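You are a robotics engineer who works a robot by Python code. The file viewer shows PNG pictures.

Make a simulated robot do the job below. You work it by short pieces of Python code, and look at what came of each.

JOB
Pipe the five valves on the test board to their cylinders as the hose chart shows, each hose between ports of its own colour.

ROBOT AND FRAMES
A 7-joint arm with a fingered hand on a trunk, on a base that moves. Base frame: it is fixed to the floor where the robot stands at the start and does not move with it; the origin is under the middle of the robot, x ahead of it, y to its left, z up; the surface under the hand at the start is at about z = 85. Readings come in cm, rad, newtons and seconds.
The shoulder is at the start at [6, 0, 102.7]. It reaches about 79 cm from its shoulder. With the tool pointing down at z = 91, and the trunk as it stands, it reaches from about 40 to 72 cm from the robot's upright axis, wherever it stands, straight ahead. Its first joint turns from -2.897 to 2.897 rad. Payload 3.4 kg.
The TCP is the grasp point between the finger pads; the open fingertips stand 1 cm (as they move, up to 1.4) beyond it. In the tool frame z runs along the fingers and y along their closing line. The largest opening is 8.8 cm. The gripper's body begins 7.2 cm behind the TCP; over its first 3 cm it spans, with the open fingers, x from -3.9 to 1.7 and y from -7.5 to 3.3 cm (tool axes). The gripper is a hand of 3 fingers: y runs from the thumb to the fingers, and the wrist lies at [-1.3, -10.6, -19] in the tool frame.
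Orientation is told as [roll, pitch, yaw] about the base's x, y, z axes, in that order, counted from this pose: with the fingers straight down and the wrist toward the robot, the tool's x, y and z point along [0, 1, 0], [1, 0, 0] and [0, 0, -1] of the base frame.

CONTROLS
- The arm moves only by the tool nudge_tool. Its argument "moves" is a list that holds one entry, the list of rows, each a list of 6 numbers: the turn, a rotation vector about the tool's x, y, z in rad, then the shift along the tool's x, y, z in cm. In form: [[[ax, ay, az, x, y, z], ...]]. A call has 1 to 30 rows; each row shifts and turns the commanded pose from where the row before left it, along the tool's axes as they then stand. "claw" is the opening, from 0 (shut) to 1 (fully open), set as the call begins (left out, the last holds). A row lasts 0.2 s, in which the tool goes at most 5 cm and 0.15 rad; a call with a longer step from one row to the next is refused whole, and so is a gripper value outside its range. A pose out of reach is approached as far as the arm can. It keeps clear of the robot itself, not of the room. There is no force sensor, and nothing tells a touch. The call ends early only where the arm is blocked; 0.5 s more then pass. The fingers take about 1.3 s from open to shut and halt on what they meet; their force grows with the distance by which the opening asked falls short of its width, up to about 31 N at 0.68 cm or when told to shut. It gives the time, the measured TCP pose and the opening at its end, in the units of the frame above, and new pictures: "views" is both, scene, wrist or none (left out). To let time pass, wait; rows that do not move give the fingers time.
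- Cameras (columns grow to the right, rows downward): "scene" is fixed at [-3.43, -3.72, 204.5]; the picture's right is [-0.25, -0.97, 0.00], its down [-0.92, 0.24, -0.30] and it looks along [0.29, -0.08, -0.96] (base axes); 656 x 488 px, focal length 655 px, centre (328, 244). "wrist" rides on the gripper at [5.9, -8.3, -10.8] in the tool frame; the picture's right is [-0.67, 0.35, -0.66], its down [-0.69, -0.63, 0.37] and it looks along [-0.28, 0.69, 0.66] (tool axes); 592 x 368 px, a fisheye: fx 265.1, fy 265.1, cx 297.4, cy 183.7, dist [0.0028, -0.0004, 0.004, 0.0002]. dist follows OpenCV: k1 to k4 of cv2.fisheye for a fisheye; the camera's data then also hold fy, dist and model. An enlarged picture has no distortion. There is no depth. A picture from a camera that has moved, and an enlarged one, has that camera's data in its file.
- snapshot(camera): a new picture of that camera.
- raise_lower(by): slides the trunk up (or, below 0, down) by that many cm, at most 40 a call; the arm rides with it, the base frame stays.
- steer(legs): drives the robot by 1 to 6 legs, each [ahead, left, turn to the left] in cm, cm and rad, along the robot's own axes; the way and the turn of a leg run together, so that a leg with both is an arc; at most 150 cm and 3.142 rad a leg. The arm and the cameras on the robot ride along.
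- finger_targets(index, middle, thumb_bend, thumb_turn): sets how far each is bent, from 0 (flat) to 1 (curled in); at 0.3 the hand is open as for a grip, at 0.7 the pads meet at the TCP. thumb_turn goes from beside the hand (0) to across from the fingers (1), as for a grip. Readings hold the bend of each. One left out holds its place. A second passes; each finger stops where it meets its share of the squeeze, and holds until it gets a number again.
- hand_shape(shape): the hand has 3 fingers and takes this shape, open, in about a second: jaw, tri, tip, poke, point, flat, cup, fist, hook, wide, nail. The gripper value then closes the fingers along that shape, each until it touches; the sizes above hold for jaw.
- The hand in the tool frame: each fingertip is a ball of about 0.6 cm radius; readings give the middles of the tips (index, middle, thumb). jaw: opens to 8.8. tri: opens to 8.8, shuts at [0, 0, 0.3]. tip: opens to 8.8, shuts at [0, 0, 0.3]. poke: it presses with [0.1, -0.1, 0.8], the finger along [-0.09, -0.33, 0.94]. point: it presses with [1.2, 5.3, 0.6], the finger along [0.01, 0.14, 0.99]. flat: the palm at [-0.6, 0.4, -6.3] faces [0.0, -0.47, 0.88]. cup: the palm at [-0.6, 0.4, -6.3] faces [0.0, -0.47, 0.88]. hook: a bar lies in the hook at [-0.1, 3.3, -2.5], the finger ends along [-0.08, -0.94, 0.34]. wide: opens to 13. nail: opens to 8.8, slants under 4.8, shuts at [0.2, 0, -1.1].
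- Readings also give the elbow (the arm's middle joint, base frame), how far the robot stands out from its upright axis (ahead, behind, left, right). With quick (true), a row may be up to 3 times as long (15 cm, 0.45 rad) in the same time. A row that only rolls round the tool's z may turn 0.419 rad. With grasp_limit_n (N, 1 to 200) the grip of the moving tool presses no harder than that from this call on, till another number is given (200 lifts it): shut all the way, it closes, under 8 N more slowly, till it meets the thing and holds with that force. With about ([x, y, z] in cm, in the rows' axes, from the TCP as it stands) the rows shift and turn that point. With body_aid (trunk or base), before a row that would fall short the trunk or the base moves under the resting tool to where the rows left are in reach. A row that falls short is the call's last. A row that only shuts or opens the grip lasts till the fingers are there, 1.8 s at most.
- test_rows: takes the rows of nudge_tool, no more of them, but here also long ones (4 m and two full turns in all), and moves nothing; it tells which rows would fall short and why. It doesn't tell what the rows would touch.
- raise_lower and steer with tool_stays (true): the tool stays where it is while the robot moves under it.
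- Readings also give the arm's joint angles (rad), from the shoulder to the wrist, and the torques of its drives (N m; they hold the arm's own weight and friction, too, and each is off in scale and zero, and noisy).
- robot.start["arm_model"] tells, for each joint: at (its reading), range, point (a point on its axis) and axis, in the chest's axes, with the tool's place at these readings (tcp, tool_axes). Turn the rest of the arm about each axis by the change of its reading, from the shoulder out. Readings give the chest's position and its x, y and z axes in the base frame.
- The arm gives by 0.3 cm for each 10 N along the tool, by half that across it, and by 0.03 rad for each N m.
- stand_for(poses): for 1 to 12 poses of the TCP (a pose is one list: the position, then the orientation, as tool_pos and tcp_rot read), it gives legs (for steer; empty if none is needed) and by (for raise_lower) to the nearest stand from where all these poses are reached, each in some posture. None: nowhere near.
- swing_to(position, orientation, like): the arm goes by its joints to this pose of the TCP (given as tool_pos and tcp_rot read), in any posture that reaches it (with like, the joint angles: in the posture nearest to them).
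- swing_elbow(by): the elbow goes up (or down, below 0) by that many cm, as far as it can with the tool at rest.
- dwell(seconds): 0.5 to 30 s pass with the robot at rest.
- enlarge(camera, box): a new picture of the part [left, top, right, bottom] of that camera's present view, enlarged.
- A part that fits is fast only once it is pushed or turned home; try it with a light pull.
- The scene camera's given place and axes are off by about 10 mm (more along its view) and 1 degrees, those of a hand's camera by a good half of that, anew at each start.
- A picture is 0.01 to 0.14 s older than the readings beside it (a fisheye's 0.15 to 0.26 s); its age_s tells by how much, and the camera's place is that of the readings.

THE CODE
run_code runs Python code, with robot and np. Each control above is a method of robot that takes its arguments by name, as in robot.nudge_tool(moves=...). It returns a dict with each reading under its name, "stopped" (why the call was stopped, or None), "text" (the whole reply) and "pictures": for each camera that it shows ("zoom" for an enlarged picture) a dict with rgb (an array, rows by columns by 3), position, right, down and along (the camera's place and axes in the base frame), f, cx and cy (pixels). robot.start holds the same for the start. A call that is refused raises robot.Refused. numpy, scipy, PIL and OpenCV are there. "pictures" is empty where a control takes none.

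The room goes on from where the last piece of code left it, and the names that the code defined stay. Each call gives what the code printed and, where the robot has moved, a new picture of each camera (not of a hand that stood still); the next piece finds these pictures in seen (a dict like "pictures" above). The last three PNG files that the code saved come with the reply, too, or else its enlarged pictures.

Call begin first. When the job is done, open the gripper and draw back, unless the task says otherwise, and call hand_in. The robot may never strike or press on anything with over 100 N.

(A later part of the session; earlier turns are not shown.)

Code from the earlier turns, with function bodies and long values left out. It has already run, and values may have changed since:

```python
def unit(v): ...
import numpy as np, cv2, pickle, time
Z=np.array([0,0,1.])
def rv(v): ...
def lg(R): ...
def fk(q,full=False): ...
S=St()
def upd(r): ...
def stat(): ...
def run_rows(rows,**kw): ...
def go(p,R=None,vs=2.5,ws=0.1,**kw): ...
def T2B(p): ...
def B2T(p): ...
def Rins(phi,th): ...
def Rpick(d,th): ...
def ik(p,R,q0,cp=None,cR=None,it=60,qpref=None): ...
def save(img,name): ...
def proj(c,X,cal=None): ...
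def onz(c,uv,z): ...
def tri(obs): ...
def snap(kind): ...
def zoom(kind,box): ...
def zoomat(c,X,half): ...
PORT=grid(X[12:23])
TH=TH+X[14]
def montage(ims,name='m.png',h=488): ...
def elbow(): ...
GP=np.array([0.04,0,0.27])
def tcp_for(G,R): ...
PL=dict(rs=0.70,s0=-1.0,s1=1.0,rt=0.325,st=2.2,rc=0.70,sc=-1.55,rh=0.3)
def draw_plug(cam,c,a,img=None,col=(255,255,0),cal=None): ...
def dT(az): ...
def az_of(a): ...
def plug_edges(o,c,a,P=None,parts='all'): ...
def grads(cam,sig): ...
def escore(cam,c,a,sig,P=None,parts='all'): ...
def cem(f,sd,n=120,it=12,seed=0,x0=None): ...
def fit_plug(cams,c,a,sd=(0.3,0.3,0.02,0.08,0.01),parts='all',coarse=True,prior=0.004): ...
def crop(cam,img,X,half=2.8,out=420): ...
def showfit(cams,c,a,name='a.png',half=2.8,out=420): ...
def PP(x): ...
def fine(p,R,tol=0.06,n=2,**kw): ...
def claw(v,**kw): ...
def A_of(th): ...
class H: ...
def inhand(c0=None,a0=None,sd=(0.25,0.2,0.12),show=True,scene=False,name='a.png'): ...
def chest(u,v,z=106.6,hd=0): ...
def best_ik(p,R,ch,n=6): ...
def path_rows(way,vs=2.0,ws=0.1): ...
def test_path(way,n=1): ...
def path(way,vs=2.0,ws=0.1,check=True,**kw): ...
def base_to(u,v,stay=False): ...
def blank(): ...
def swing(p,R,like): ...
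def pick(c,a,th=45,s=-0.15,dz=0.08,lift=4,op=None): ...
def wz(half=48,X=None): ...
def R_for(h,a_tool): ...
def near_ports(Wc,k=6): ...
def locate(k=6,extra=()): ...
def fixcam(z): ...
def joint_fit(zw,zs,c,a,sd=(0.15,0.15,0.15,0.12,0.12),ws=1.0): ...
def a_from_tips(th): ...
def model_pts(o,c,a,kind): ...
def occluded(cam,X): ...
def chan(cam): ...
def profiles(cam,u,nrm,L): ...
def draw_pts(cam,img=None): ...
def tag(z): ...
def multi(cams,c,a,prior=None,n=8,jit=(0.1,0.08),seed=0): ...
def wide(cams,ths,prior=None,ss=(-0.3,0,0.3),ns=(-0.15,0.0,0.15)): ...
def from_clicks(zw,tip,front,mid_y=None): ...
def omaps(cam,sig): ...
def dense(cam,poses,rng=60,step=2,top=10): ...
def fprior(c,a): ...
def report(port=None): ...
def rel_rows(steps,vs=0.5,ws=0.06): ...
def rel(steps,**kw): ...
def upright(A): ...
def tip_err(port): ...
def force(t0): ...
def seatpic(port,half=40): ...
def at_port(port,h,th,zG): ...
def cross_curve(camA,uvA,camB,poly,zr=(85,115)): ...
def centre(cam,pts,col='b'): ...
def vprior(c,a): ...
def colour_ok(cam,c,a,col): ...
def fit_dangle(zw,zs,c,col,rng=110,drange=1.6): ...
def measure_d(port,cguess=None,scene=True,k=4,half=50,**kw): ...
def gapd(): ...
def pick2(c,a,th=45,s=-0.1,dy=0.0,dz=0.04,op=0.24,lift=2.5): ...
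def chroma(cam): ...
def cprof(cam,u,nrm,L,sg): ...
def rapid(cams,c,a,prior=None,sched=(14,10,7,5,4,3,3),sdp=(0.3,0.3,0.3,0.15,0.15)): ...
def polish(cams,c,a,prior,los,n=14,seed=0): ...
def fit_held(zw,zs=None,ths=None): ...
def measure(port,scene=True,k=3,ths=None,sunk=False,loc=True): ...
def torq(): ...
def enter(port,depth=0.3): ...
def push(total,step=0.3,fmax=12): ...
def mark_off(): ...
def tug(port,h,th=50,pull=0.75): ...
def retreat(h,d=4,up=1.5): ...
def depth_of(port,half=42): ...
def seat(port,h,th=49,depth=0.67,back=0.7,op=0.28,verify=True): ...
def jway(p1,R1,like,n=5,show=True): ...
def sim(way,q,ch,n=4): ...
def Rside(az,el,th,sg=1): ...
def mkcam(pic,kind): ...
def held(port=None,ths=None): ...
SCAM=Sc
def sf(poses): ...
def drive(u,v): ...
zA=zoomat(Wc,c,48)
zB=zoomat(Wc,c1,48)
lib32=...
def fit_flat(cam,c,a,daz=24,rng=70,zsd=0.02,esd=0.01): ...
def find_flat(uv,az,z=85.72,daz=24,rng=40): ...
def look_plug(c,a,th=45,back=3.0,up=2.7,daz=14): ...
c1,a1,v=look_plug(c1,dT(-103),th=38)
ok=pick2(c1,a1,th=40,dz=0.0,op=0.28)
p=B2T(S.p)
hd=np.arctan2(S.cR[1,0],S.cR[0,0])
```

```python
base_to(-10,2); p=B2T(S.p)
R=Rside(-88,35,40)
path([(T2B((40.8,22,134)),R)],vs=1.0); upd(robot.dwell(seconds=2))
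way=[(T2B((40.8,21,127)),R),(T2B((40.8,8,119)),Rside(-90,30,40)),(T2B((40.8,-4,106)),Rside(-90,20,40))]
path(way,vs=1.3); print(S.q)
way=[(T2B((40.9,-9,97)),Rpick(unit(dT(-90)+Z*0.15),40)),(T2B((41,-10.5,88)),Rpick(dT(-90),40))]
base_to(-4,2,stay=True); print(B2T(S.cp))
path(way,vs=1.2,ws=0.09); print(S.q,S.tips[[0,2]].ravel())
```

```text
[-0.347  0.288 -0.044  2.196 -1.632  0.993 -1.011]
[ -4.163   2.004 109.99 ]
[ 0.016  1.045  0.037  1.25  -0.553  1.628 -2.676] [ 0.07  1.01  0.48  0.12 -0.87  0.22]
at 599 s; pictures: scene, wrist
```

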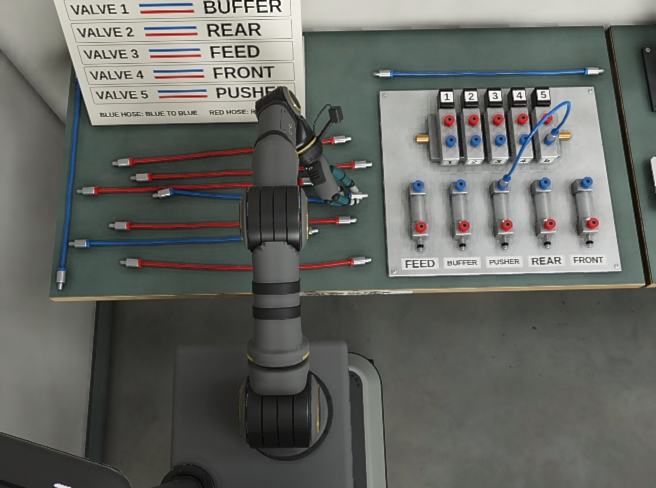

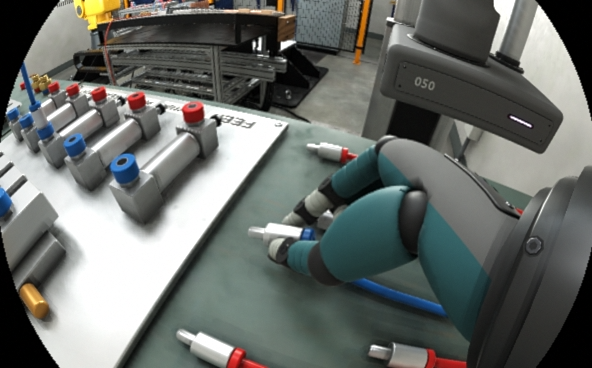

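```python
R=Rpick(dT(-90),40); go(tcp_for(T2B((41,-10.5,85.85)),R),R,vs=0.6); claw(0.25); go(S.p+Z*5,R,vs=1.2)
R=Rpick(dT(-90),45); path([(T2B((38,-10,104)),R)],vs=2.5); base_to(-20,2)
def flip(q): 
    q=np.array(q,float); q[4]+=np.pi if q[4]<0 else -np.pi; q[5]*=-1; q[6]+=np.pi if q[6]<0 else -np.pi; return q
print(S.q,flip(S.q))
qf=flip(S.q); 
for t in np.linspace(0,1,6): print(B2T(S.cp+S.cR@fk(S.q+(qf-S.q)*t)[0]))
try: swing(S.p.copy(),R,qf)
except robot.Refused as e: print('refused',e)
```

```text
[-0.017  0.623  0.037  1.468 -0.599  1.84  -2.726] [-0.017  0.623  0.037  1.468  2.543 -1.84   0.416]
[ 21.964  -9.915 103.968]
[31.774  2.148 94.975]
[44.698  8.774 99.176]
[ 51.069   0.359 106.085]
[ 41.477 -11.912 105.327]
[ 21.951  -9.917 103.964]
swing q [ 0.023  0.635  0.096  1.454  2.517 -1.864  0.436] elbow [  3.809   2.245 128.9  ]
at 613 s; pictures: scene, wrist
```

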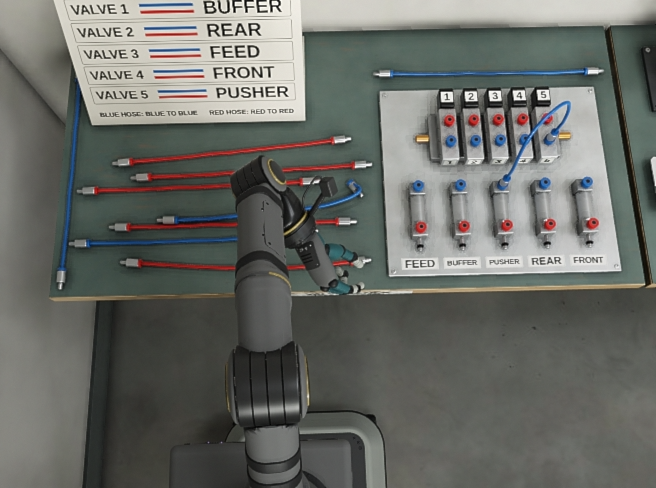

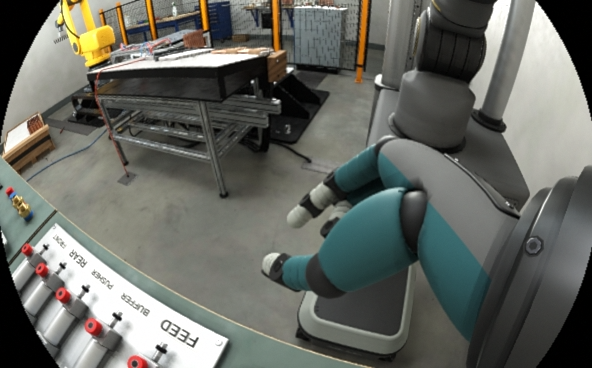

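```python
upd(robot.dwell(seconds=1)); z1=zoom('scene',[285,150,395,232]); save(z1['rgb'],'a.png')
```

```text
at 614 s; pictures: scene, wrist, a.png
```

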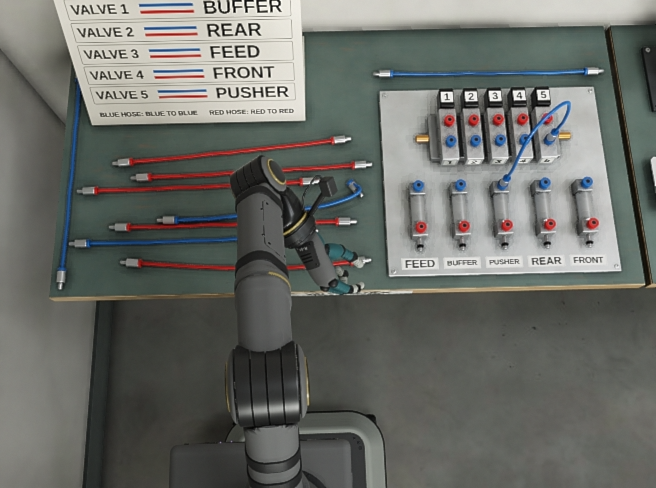

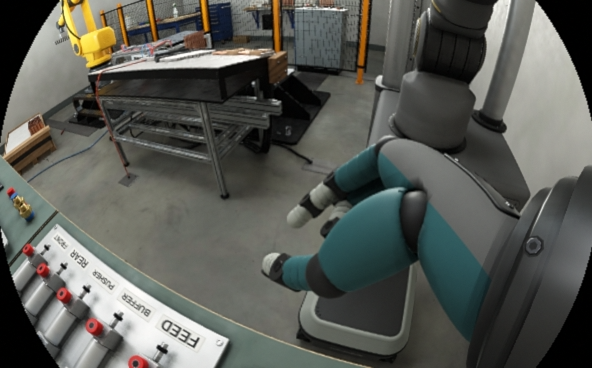

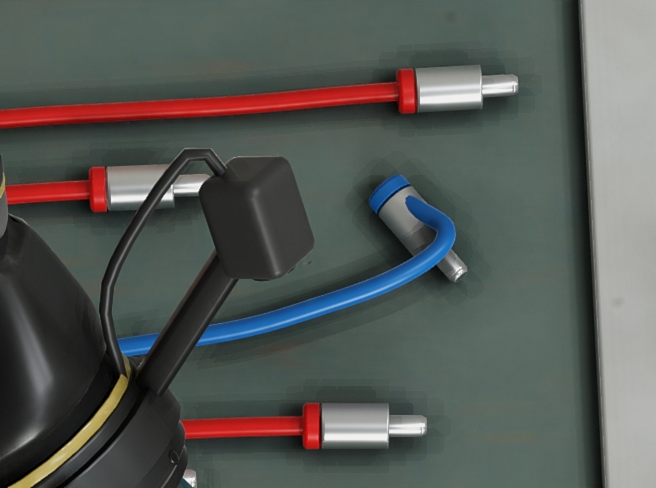

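```python
base_to(-6,2); R=Rpick(dT(-90),45)
path([(T2B((40,-3,94)),R)],vs=2); print(S.q)
z=wz(60,T2B((43,-10,87))); save(z['rgb'],'a.png')
```

```text
[-0.094  1.007  0.136  1.159  2.574 -1.868  0.597]
at 618 s; pictures: scene, wrist, a.png
```

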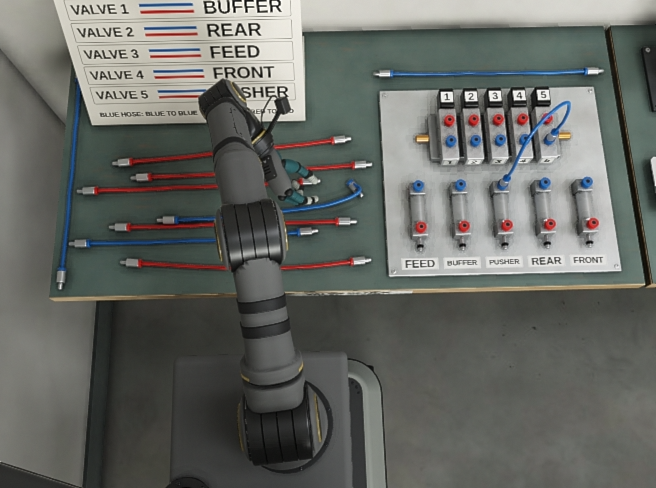

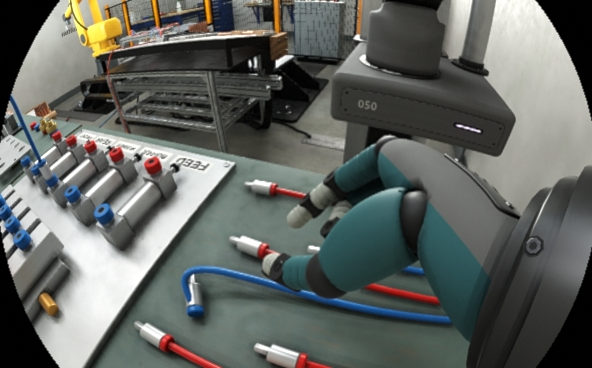

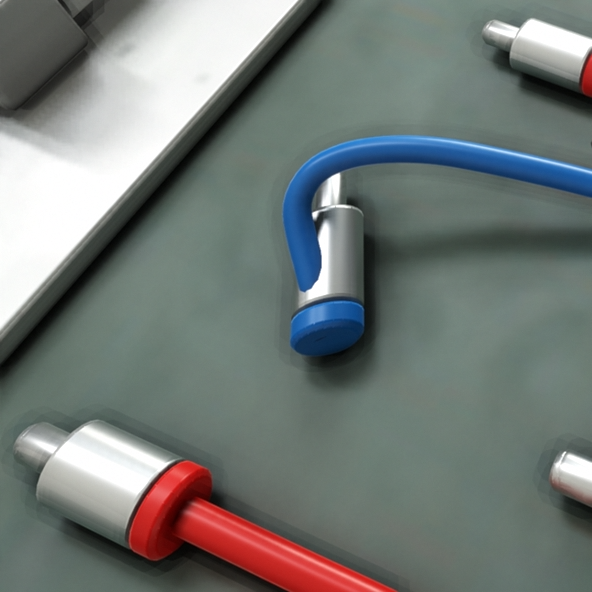

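```python
poly=[(592,182),(520,166),(450,153),(400,148),(350,153),(315,172),(298,205),(302,250),(310,285)]
for uv in [(150,343),(200,336),(250,325),(300,311),(340,300),(380,287),(430,258),(446,232),(425,211)]:
    X,e=cross_curve(z1,uv,z,poly,zr=(84,93)); print(B2T(X),round(e,1))
```

```text
[39.25  -2.188 86.894] 160.1
[39.487 -3.769 86.78 ] 89.9
[39.835 -5.358 86.732] 19.7
[40.198 -6.949 86.924] 0.3
[40.477 -8.22  87.092] 0.3
[40.817 -9.49  87.272] 0.1
[ 41.67  -11.092  87.5  ] 0.0
[ 43.145 -11.728  85.897] 0.0
[ 43.469 -11.021  86.96 ] 0.0
at 618 s; pictures: none, as the robot has not moved
```

```python
Gh=T2B([40.4,-8.0,87.0]); R=Rpick(dT(-76),25); claw(0.25)
path([(tcp_for(Gh+Z*4,R),R),(tcp_for(Gh,R),R)],vs=1.0); claw(0,grasp_limit_n=200); print(gapd(),S.tips)
go(S.p+Z*6,R,vs=0.8); upd(robot.dwell(seconds=1.5)); print(gapd())
z=wz(70,S.p+dT(-60)*3-Z*2); z1=zoomat(SCAM,S.p+dT(-60)*2,55); montage([z['rgb'],z1['rgb']],'a.png',480)
```

```text
1.4552662986546483 [[ 0.06  0.59  0.42]
 [-0.78 -0.31 -4.22]
 [ 0.03 -0.86  0.3 ]]
1.3431678971744372
at 626 s; pictures: scene, wrist, a.png
```

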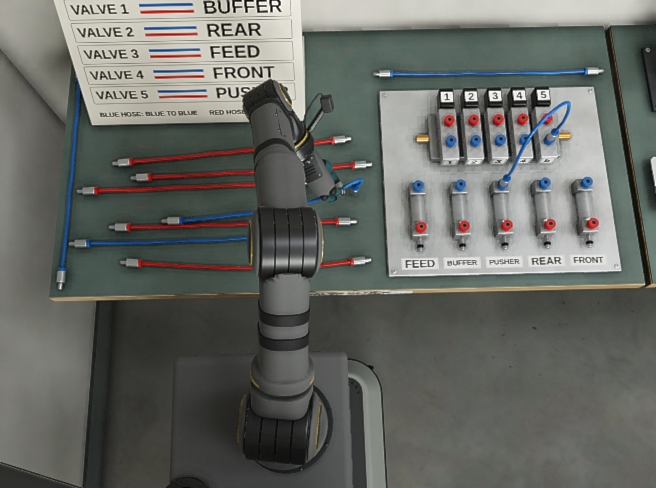

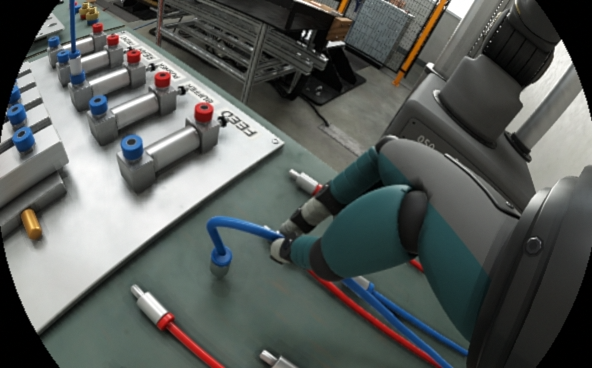

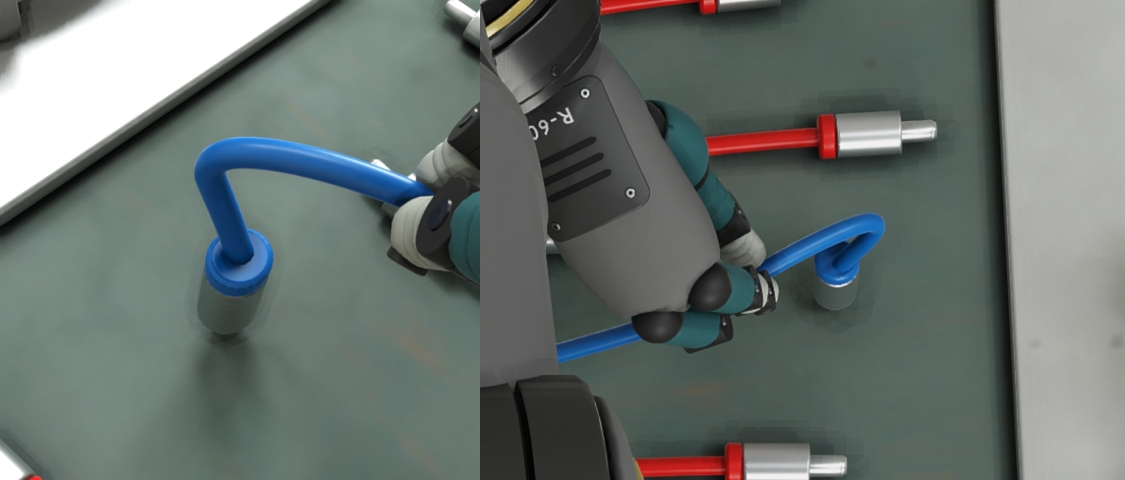

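```python
X,e=tri([(z,np.array([238,258])*592/480),(z1,np.array([837-480,266])*488/480)]); G=S.p+S.R@GP; off=B2T(X-G); print(B2T(X),e,off)
# stem tip is 3.9 cm under the collar; touch down at P, then lay the collar toward azimuth 220
P=np.array([62.5,-11.0,85.0]); R=S.R
base_to(0,-4,stay=True)
g0=P+[0,0,3.9+3]-off
way=[(T2B([45,-10,g0[2]+1]),R),(T2B(g0),R)]
path([(tcp_for(p,R),R) for p,R in way],vs=0.8); upd(robot.dwell(seconds=1.5))
z=wz(70,S.p+dT(-60)*3-Z*2); z1=zoomat(SCAM,S.p+dT(-60)*2-Z*3,55); montage([z['rgb'],z1['rgb']],'a.png',440); print(S.q,gapd())
```

```text
[ 42.33  -10.629  88.891] [0.006093033482784997, 0.006093033482779699] [ 1.816 -2.753 -4.081]
TEST: would fall short: row 3 (row 3: joint 6 at its end (1 is at the shoulder); short by 6.3 cm and 0.0 rad; no clear posture reaches the last pose from here; it does with the base 10.0 cm ahead and 0.0 to the left; it does with the tool turned by [0.017, -0.471, 0.227] rad about the base axes; with body_aid the robot looks for a place from which the rows are in reach)
fingertips at the last pose, as now bent (base frame): [[57.1, -20.8, 96.0], [57.8, -17.9, 100.5], [58.4, -20.7, 96.0]]
Traceback (most recent call last):
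  File "code103", line 8, in <module>
    path([(tcp_for(p,R),R) for p,R in way],vs=0.8); upd(robot.dwell(seconds=1.5))
    ~~~~^^^^^^^^^^^^^^^^^^^^^^^^^^^^^^^^^^^^^^^^^^
RuntimeError: out of reach
at 629 s; pictures: scene, wrist
```

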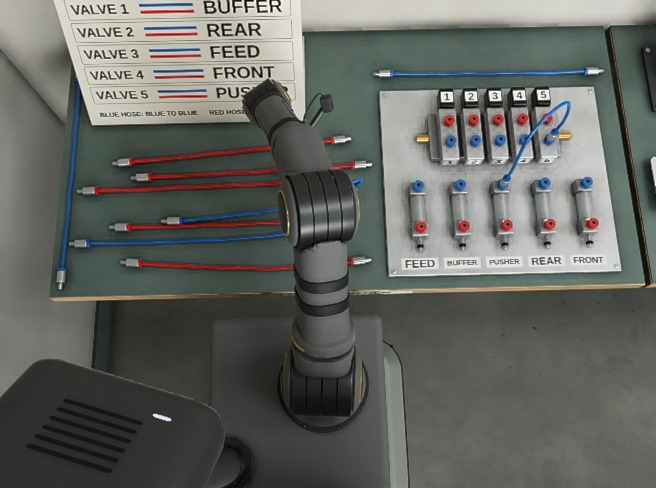

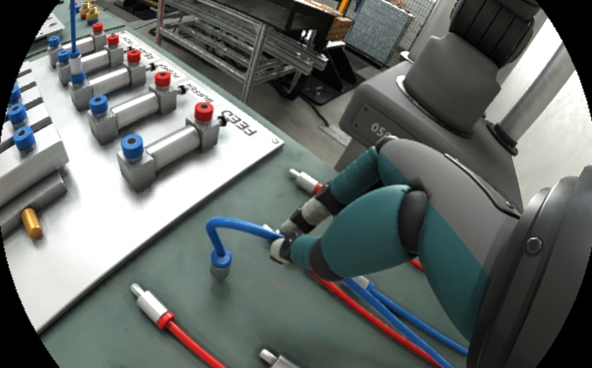

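```python
lib33=r'''
BODY=[((-1.3,-10.6,-19),4.8),((-1.3,-7.6,-15),4.5),((-1.3,-5.2,-11.8),4.0),((5.9,-8.3,-10.8),2.2),((-1,0.5,-7.5),2.6),((0,2.5,-3),1.2),((0,-3,-4),1.3),((0,0,0),1.0)]
def clear(p,R):
    worst=9
    for b,r in BODY:
        u,v,z=B2T(p+R@np.array(b))
        du=max(58+0.22*(min(z,120)-85)-u,0); dv=max(-1.5-v,0); dz=max(z-121,0); worst=min(worst,np.linalg.norm([du,dv,dz])-r)
        worst=min(worst,78-u-r,48-v-r)
    return worst
def path(way,vs=2.0,ws=0.1,check=True,**kw):
    p,R=S.p,S.R
    for p1,R1 in way:
        for t in (0.33,0.67,1):
            d=clear(p+(np.array(p1)-p)*t,R@rv(lg(R.T@R1)*t))
            if d<0.5: raise RuntimeError('too near the chart or wall %.1f at %s'%(d,B2T(p1)))
        p,R=np.array(p1),R1
    if check and not test_path(way): raise RuntimeError('out of reach')
    r=run_rows(path_rows(way,vs,ws),**kw); p,R=way[-1]
    e=np.linalg.norm(S.p-p); a=np.linalg.norm(lg(S.R.T@R))
    if e>0.7 or a>0.05: print('path err',B2T(S.p-p),a,S.r['text'][:200]); raise RuntimeError('fell short')
    return r
def gpath(way,**kw): return path([(tcp_for(T2B(g),R),R) for g,R in way],**kw)
'''
exec(lib33); open('lib33.py','w').write(lib33)
R=S.R; print(clear(S.p,S.R))
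gpath([(np.array([44.4,-9,89.2])-off,R),(np.array([43.8,-9.5,88.4])-off,R),(np.array([42.6,-10.5,87.2])-off,R),(np.array([41.8,-11.2,85.7])-off,R)],vs=0.5)
z=wz(70,T2B((42,-10,87))); save(z['rgb'],'a.png'); print(B2T(S.p))
```

```text
9
[39.932 -8.387 90.01 ]
at 634 s; pictures: scene, wrist, a.png
```

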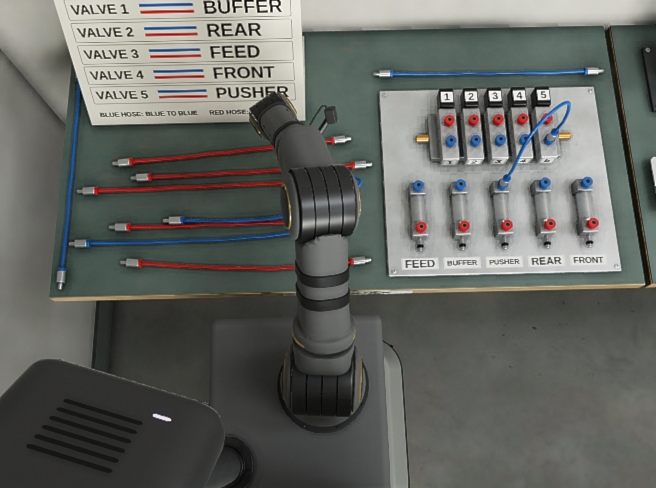

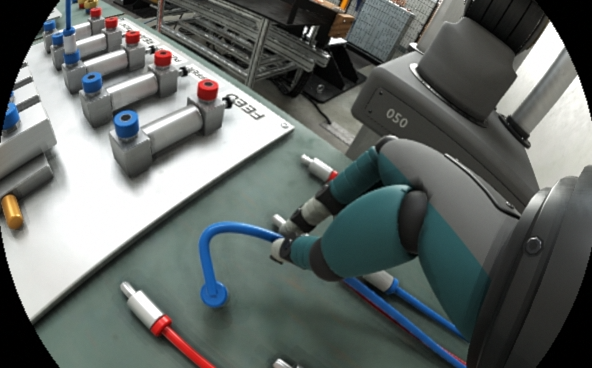

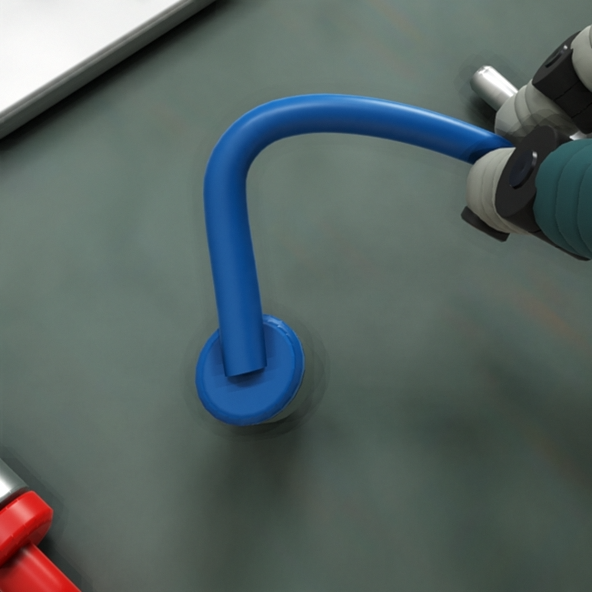

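```python
gpath([((42,-7.5,94.5),R),((44.2,-5.8,94.5),R)],vs=0.7); upd(robot.dwell(seconds=1.5))
gpath([((44.2,-5.8,92.9),R),((42.3,-6.8,92.3),R),((40.2,-7.8,90.6),R),((38.6,-8.6,88.2),R)],vs=0.45)
z=wz(75,T2B((42,-10,87))); save(cv2.resize(z['rgb'],(450,450)),'a.png'); print(gapd())
```

```text
1.3431678971744372
at 644 s; pictures: scene, wrist, a.png
```

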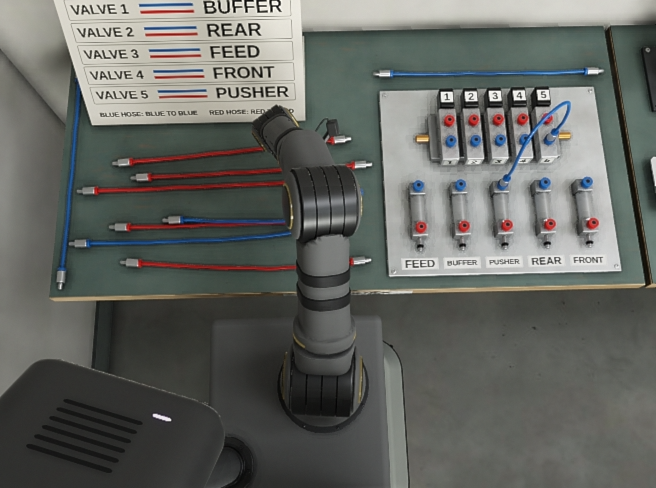

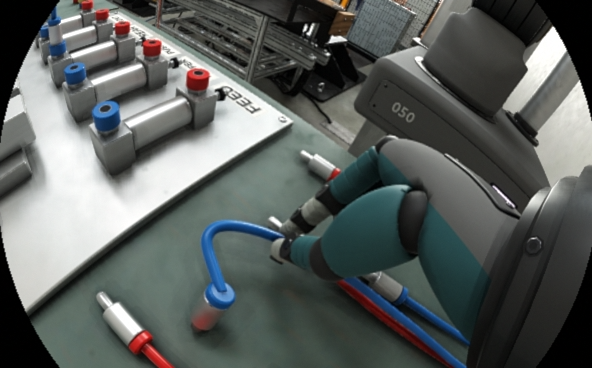

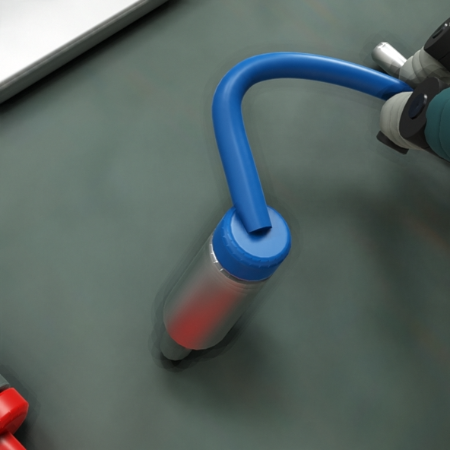

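```python
gpath([((38.0,-8.8,87.2),R)],vs=0.4); claw(0.3); gpath([((38.0,-10.5,90),R),((36,-10,96),R)],vs=0.8)
base_to(-16,-4); z1=zoom('scene',[285,150,395,232]); save(z1['rgb'],'a.png')
```

```text
at 651 s; pictures: scene, wrist, a.png
```

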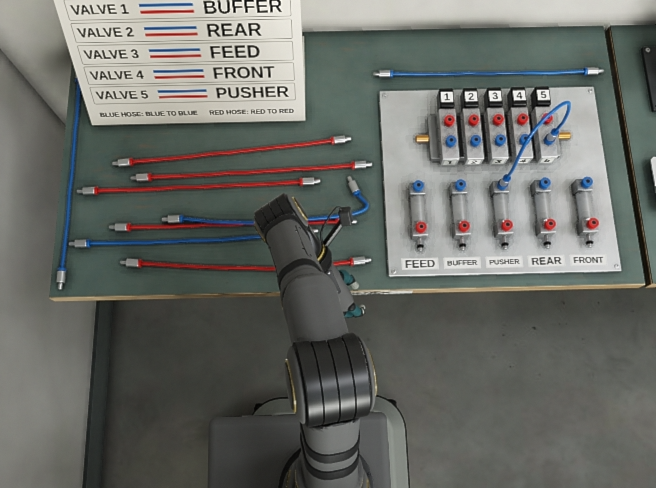

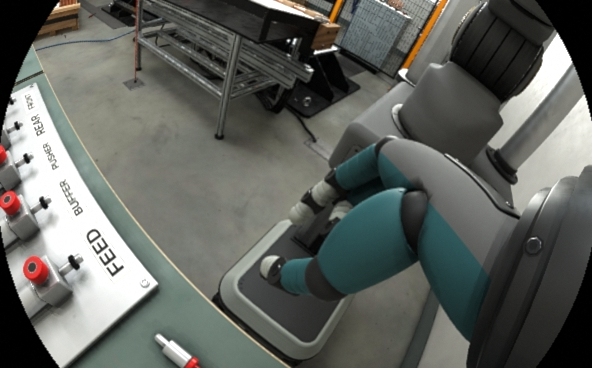

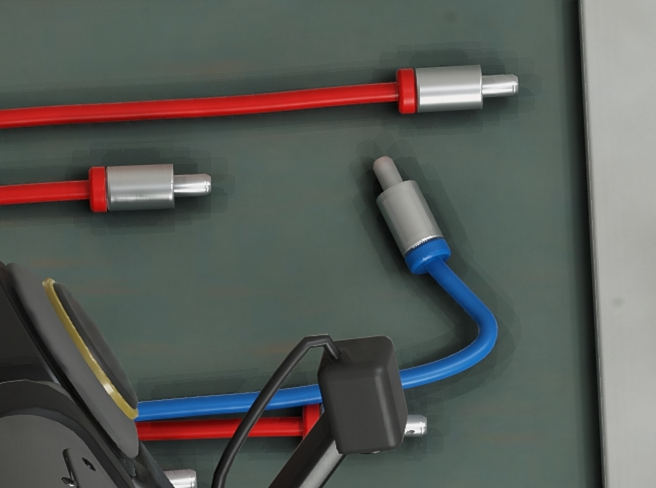

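```python
H.col='b'; c=onz(z1,(409,213),85.72); c,a,zs,v=find_flat(B2T(c),28)
base_to(-6,-20); R=Rpick(a,45); Rv=Rins(-145,45)
for q0 in ([-0.3,0.8,0,1.6,2.0,-0.8,-0.8],[-0.3,0.8,0,1.6,0.5,0.8,2.2],[-0.8,0.8,0,1.6,-1.0,0.8,-2.6]):
    q,e,an,P=ik(tcp_for(c+Z*8,R),R,q0,qpref=np.array(q0)); print('start',q,e)
    sim([(tcp_for(c,R),R),(tcp_for(c+Z*8,R),R),(T2B((50,-24,100)),Rv),(tcp_for(PORT['v4b']+Z*1.5,Rv),Rv)],q,(S.cp,S.cR),n=6)
print(S.q)
```

```text
plug [ 43.654 -10.596  85.72 ] az 22.8 score 0.71
start [-0.543  0.363 -0.081  2.327  1.247 -0.721  0.515] 0.011270312784525673
[ 43.452 -10.681  85.883] q [-0.531  0.674 -0.066  2.247  1.039 -0.811  0.824] err 0.00 elbow [ 16.587 -10.123 127.934] wrist [26.151 -6.475 98.41 ]
[ 43.452 -10.681  93.883] q [-0.551  0.363 -0.09   2.328  1.246 -0.718  0.519] err 0.00 elbow [ 10.943 -13.282 132.844] wrist [ 26.152  -6.472 106.409]
[ 50. -24. 100.] q [-0.175  1.058  0.069  0.79   2.192 -1.707 -2.158] err 0.00 elbow [ 24.151 -15.001 119.507] wrist [ 54.193  -8.14  114.315]
[ 50.231 -42.392  93.758] q [ 0.201  1.129  0.149  0.875  2.003 -1.392 -2.206] err 0.00 elbow [ 24.836 -23.957 117.786] wrist [ 54.425 -26.533 108.072]
start [-1.651  0.984 -1.257  2.327 -0.255 -0.056  2.539] 0.009640045899380705
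[ 43.452 -10.681  85.883] q [-1.521  1.203 -1.017  2.247  0.277 -0.176  2.236] err 0.00 elbow [  4.216   5.181 117.374] wrist [26.155 -6.477 98.416]
[ 43.452 -10.681  93.883] q [-1.636  0.946 -1.238  2.328  0.345 -0.058  1.915] err 0.00 elbow [  1.894   2.336 124.032] wrist [ 26.154  -6.476 106.415]
[ 50. -24. 100.] q [-0.525  1.191 -0.857  0.791 -0.17   1.553  0.739] err 0.00 elbow [ 23.097  -9.17  117.284] wrist [ 54.191  -8.146 114.324]
[ 50.231 -42.392  93.758] q [-0.219  1.275 -0.851  0.875 -0.181  1.174  0.645] err 0.00 elbow [ 25.715 -16.411 115.148] wrist [ 54.423 -26.539 108.081]
start [-0.773  0.38  -0.318  2.327 -1.878  0.65  -2.588] 0.007033995773921279
[ 43.452 -10.681  85.883] q [-0.83   0.715 -0.358  2.247 -2.082  0.663 -2.192] err 0.00 elbow [ 14.178  -5.949 127.273] wrist [26.157 -6.468 98.415]
[ 43.452 -10.681  93.883] q [-1.02   0.426 -0.573  2.328 -1.859  0.561 -2.539] err 0.00 elbow [  8.745  -9.108 132.229] wrist [ 26.157  -6.471 106.414]
[ 50. -24. 100.] q [ 0.36   1.008  1.014  1.188 -1.564  2.007 -3.002] err 48.41 elbow [ 22.793 -24.843 122.089] wrist [ 49.899  -9.927 117.675]
[ 50.231 -42.392  93.758] q [ 0.653  0.96   0.76   1.314 -1.572  1.565 -3.002] err 50.97 elbow [ 19.799 -31.442 122.631] wrist [ 48.922 -28.253 111.756]
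[ 0.141  0.443  0.319  1.915  2.637 -1.52   0.321]
at 653 s; pictures: scene, wrist, 990_zoom.png
```

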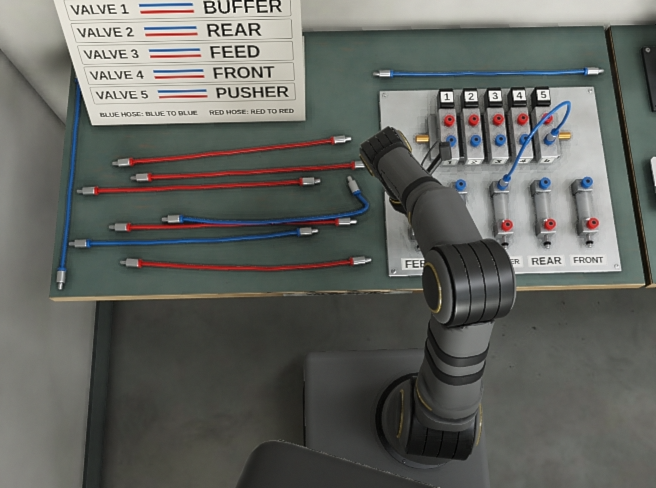

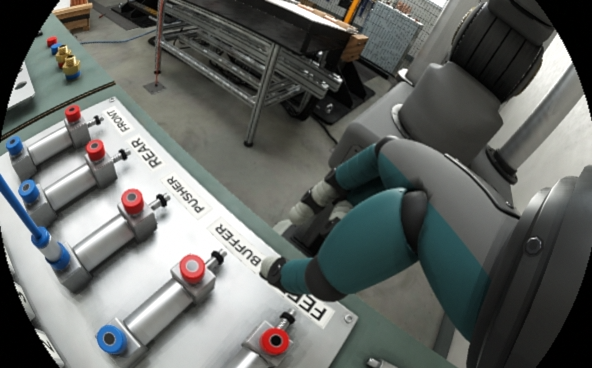

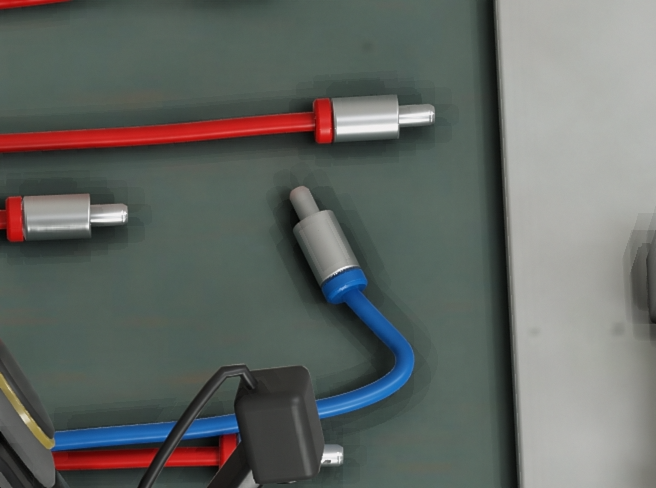

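```python
gpath([((28,-22,103),S.R),((38,-13,97),R)],vs=2.5,ws=0.12); claw(0.26)
c1,a1,v=look_plug(c,a); i0=H.look
ok=v>0.5 and pick2(c1,a1,dz=0.02,op=0.26)
if ok:
    Rv=Rins(-145,45)
    gpath([((44,-11,95),S.R),((48,-20,101),Rins(-150,90)),((50,-30,100),Rv)],vs=1.3,ws=0.08); held(); print(S.q,elbow())
    montage([i0,H.img],'a.png',400)
```

```text
wrist fit [ 43.584 -10.765  85.725] az 23.1 score 0.85 shift [-0.07  -0.169  0.005]
pick err [ 0.008 -0.037  0.042] tip gaps 2.34 2.31 1.92 mid [0.025 0.075 0.34 ]
t671 score 0.73/0.00 th 45.1 ay -0.01 c [-0.084  0.017  0.213] dtip -0.00 axis [-0.004  0.006 -1.   ]
[ 0.03   1.014  0.279  0.894  1.997 -1.66  -2.147] [ 24.024 -19.408 120.75 ]
at 671 s; pictures: scene, wrist, a.png
```

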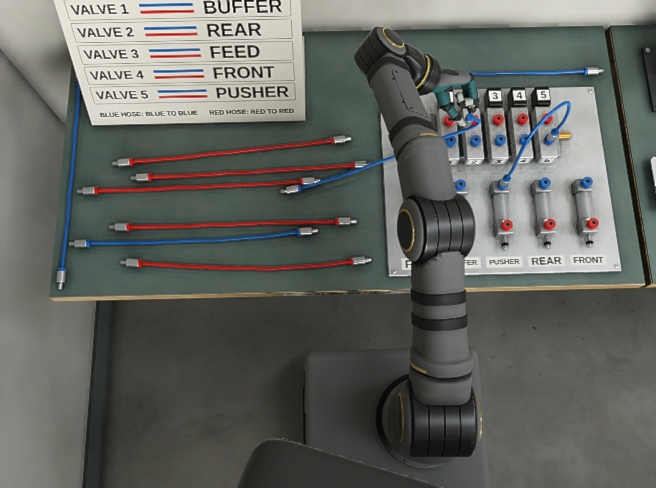

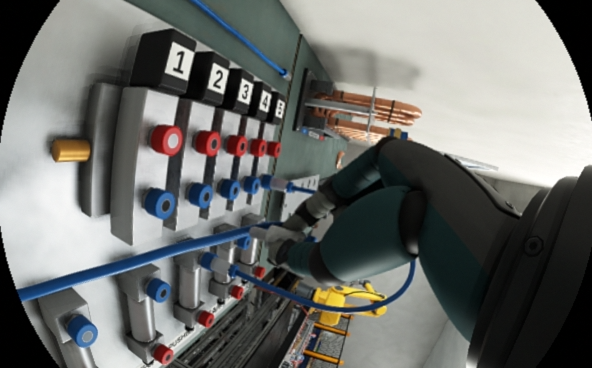

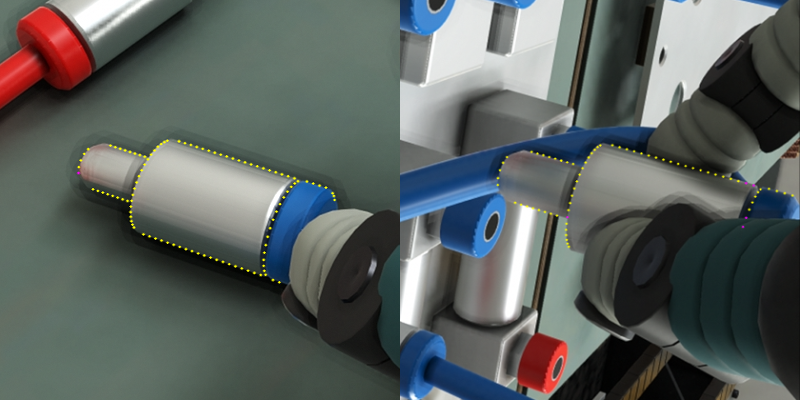

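```python
z1=zoom('scene',[410,75,520,157]); z=wz(90); montage([z1['rgb'],z['rgb']],'a.png',520)
```

```text
at 671 s; pictures: a.png
```

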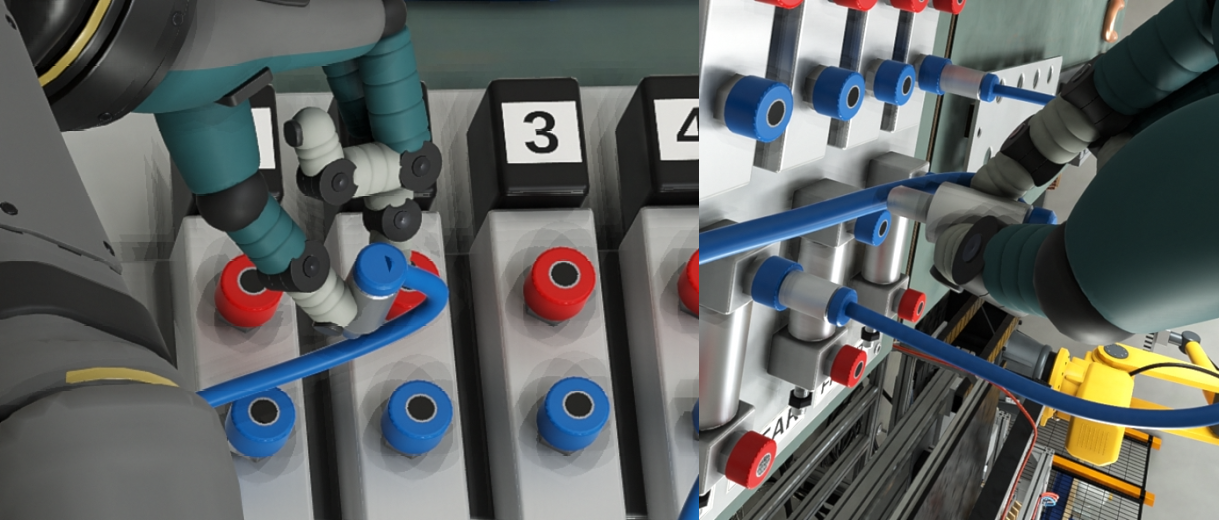

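```python
G=S.p+S.R@GP; R2=Rins(-150,105)
gpath([((48,-22,102),R2)],vs=1.3,ws=0.08); upd(robot.dwell(seconds=1))
z1=zoomat(SCAM,S.p,55); z=wz(90); montage([z1['rgb'],z['rgb']],'a.png',520)
```

```text
at 675 s; pictures: scene, wrist, a.png
```

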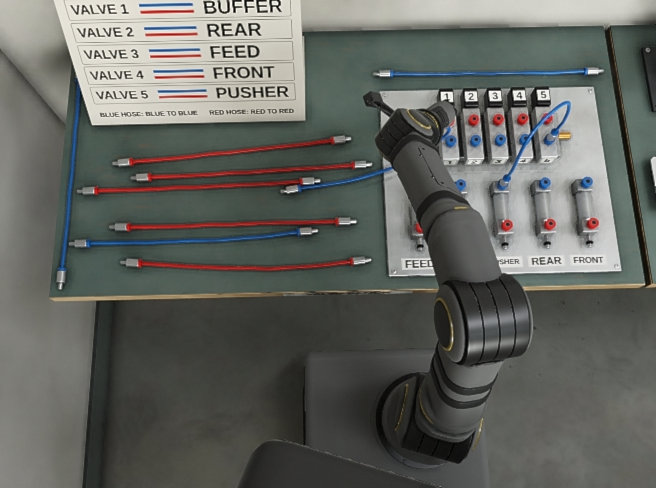

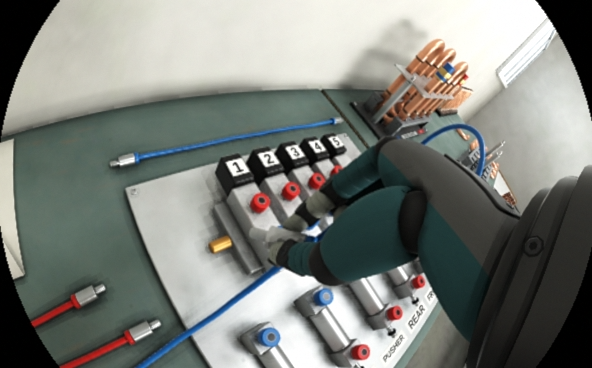

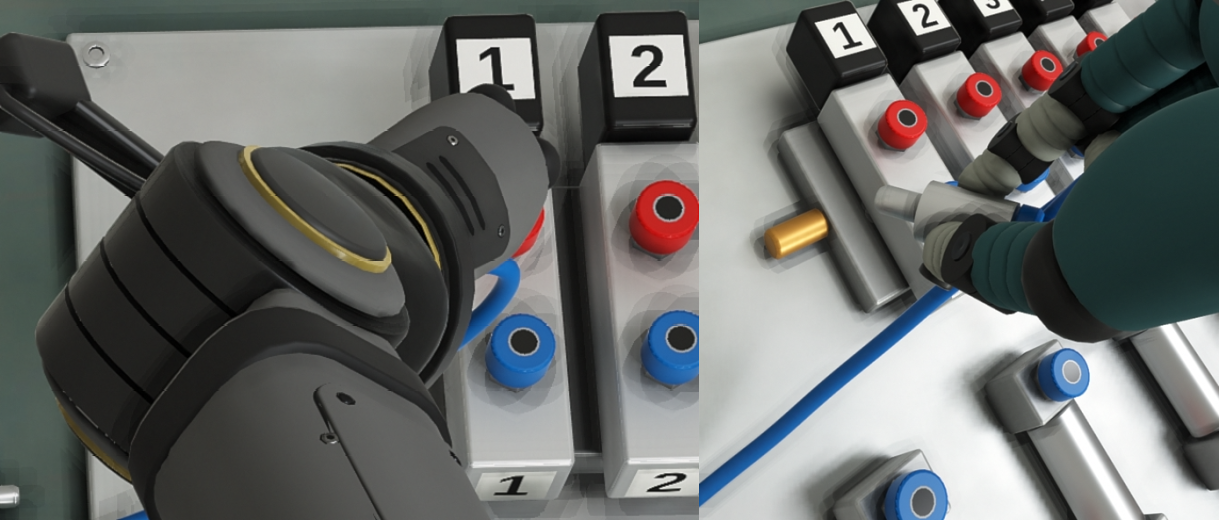

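```python
gpath([((50,-32,100),Rv)],vs=1.3,ws=0.09)
path([(PORT['v4b']+Z*2.5-Rv@(H.c+H.a*PL['st']),Rv)],vs=1.0); upd(robot.dwell(seconds=0.5))
measure('v4b'); save(H.img,'a.png')
```

```text
pnp n 4 rms 0.13 true-read [-0.083  0.111  0.068] rot [-0.002 -0.004 -0.002]
t682 score 0.76/0.52 th 42.6 ay -0.08 c [-0.175  0.1    0.364] dtip 0.05 axis [-0.008  0.088 -0.996] tip-port [-0.076  0.132  2.518]
at 682 s; pictures: scene, wrist, a.png
```

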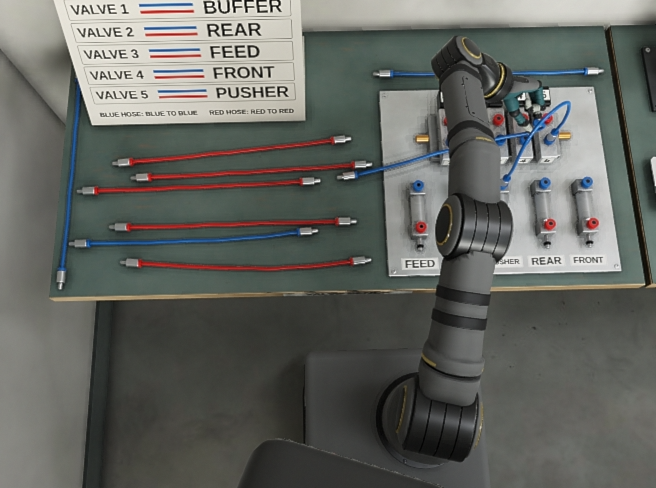

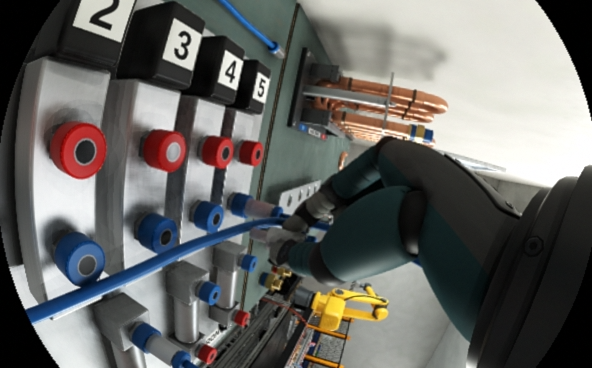

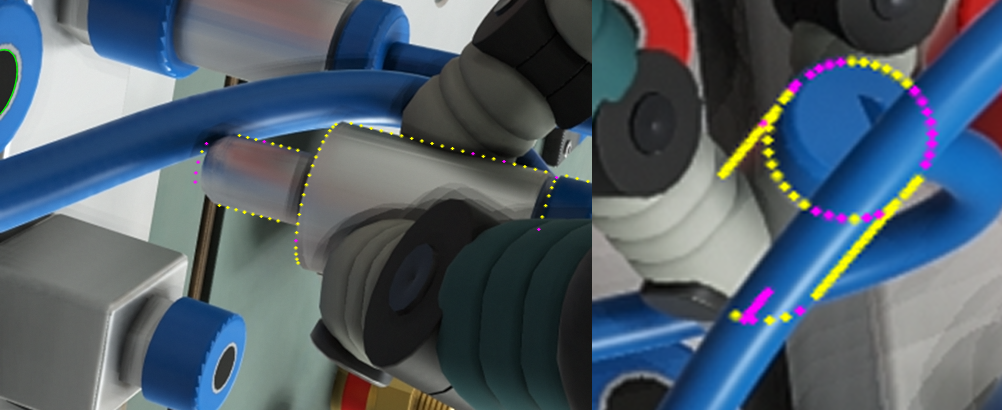

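```python
e=tip_err('v4b'); rel([(Z*0.6-e,upright(H.A),0.4)]); measure('v4b')
montage([H.img[:,:592],zoomat(SCAM,PORT['v4b']+Z*2,40)['rgb']],'a.png',480)
```

```text
pnp n 4 rms 0.09 true-read [0.02  0.038 0.139] rot [ 0.    -0.002 -0.001]
t684 score 0.74/0.53 th 43.1 ay -0.08 c [-0.216  0.127  0.379] dtip 0.07 axis [-0.009 -0.007 -1.   ] tip-port [-0.091 -0.022  0.601]
at 688 s; pictures: scene, wrist, a.png
```

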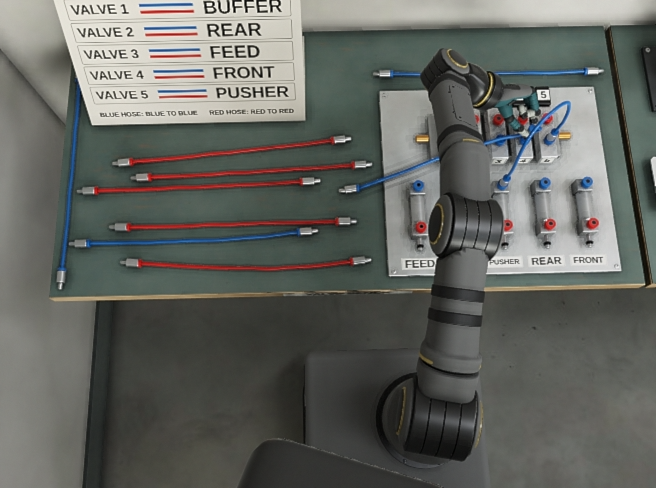

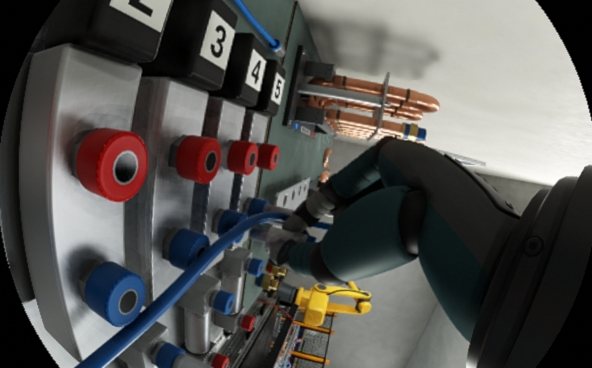

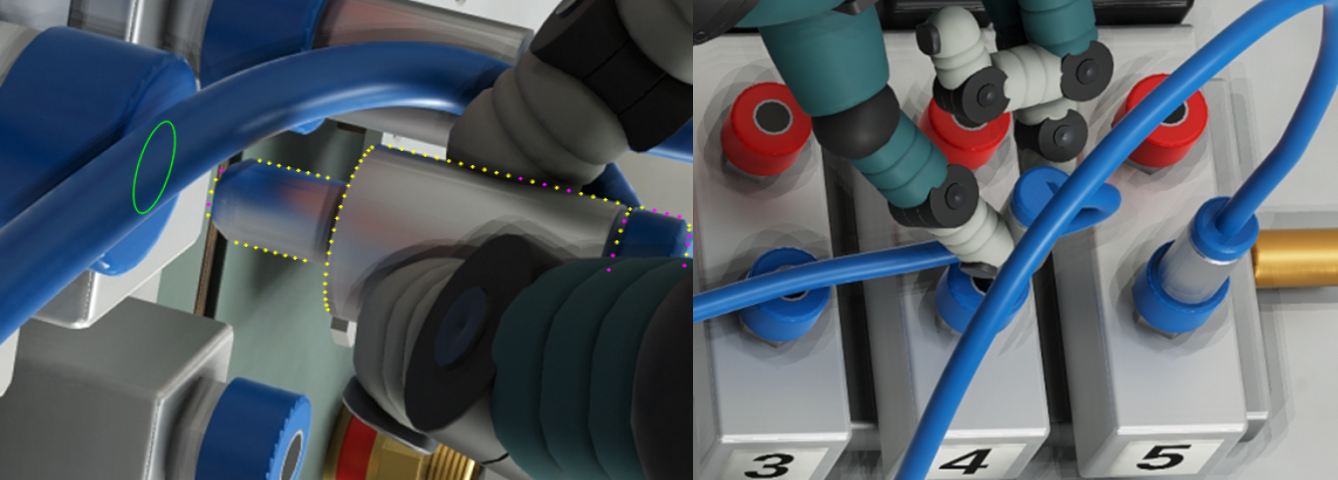

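```python
zs=zoomat(SCAM,PORT['v4b']+Z*2,40)
poly=np.array([(0,305),(100,218),(160,160),(230,110),(310,80),(400,72),(490,85)])/(480/410)+[0,90]
for uv in [(800,277),(850,267),(900,258),(935,252),(1070,224),(1095,214)]:
    X,e=cross_curve(zs,(np.array(uv)-[693,0])*488/480,H.zw,poly,zr=(90,98)); print(B2T(X-PORT['v4b']),round(e,1))
print(B2T(onz(SCAM,(348,189),85.72)))
```

```text
[-0.019  4.472  0.346] 115.2
[0.164 3.329 0.432] 0.6
[0.342 2.175 0.474] 0.3
[0.473 1.357 0.474] 0.1
[ 0.743 -1.543  1.227] 0.2
[ 0.751 -1.968  1.702] 0.1
[43.263 -9.477 85.72 ]
at 688 s; pictures: 1048_zoom.png
```

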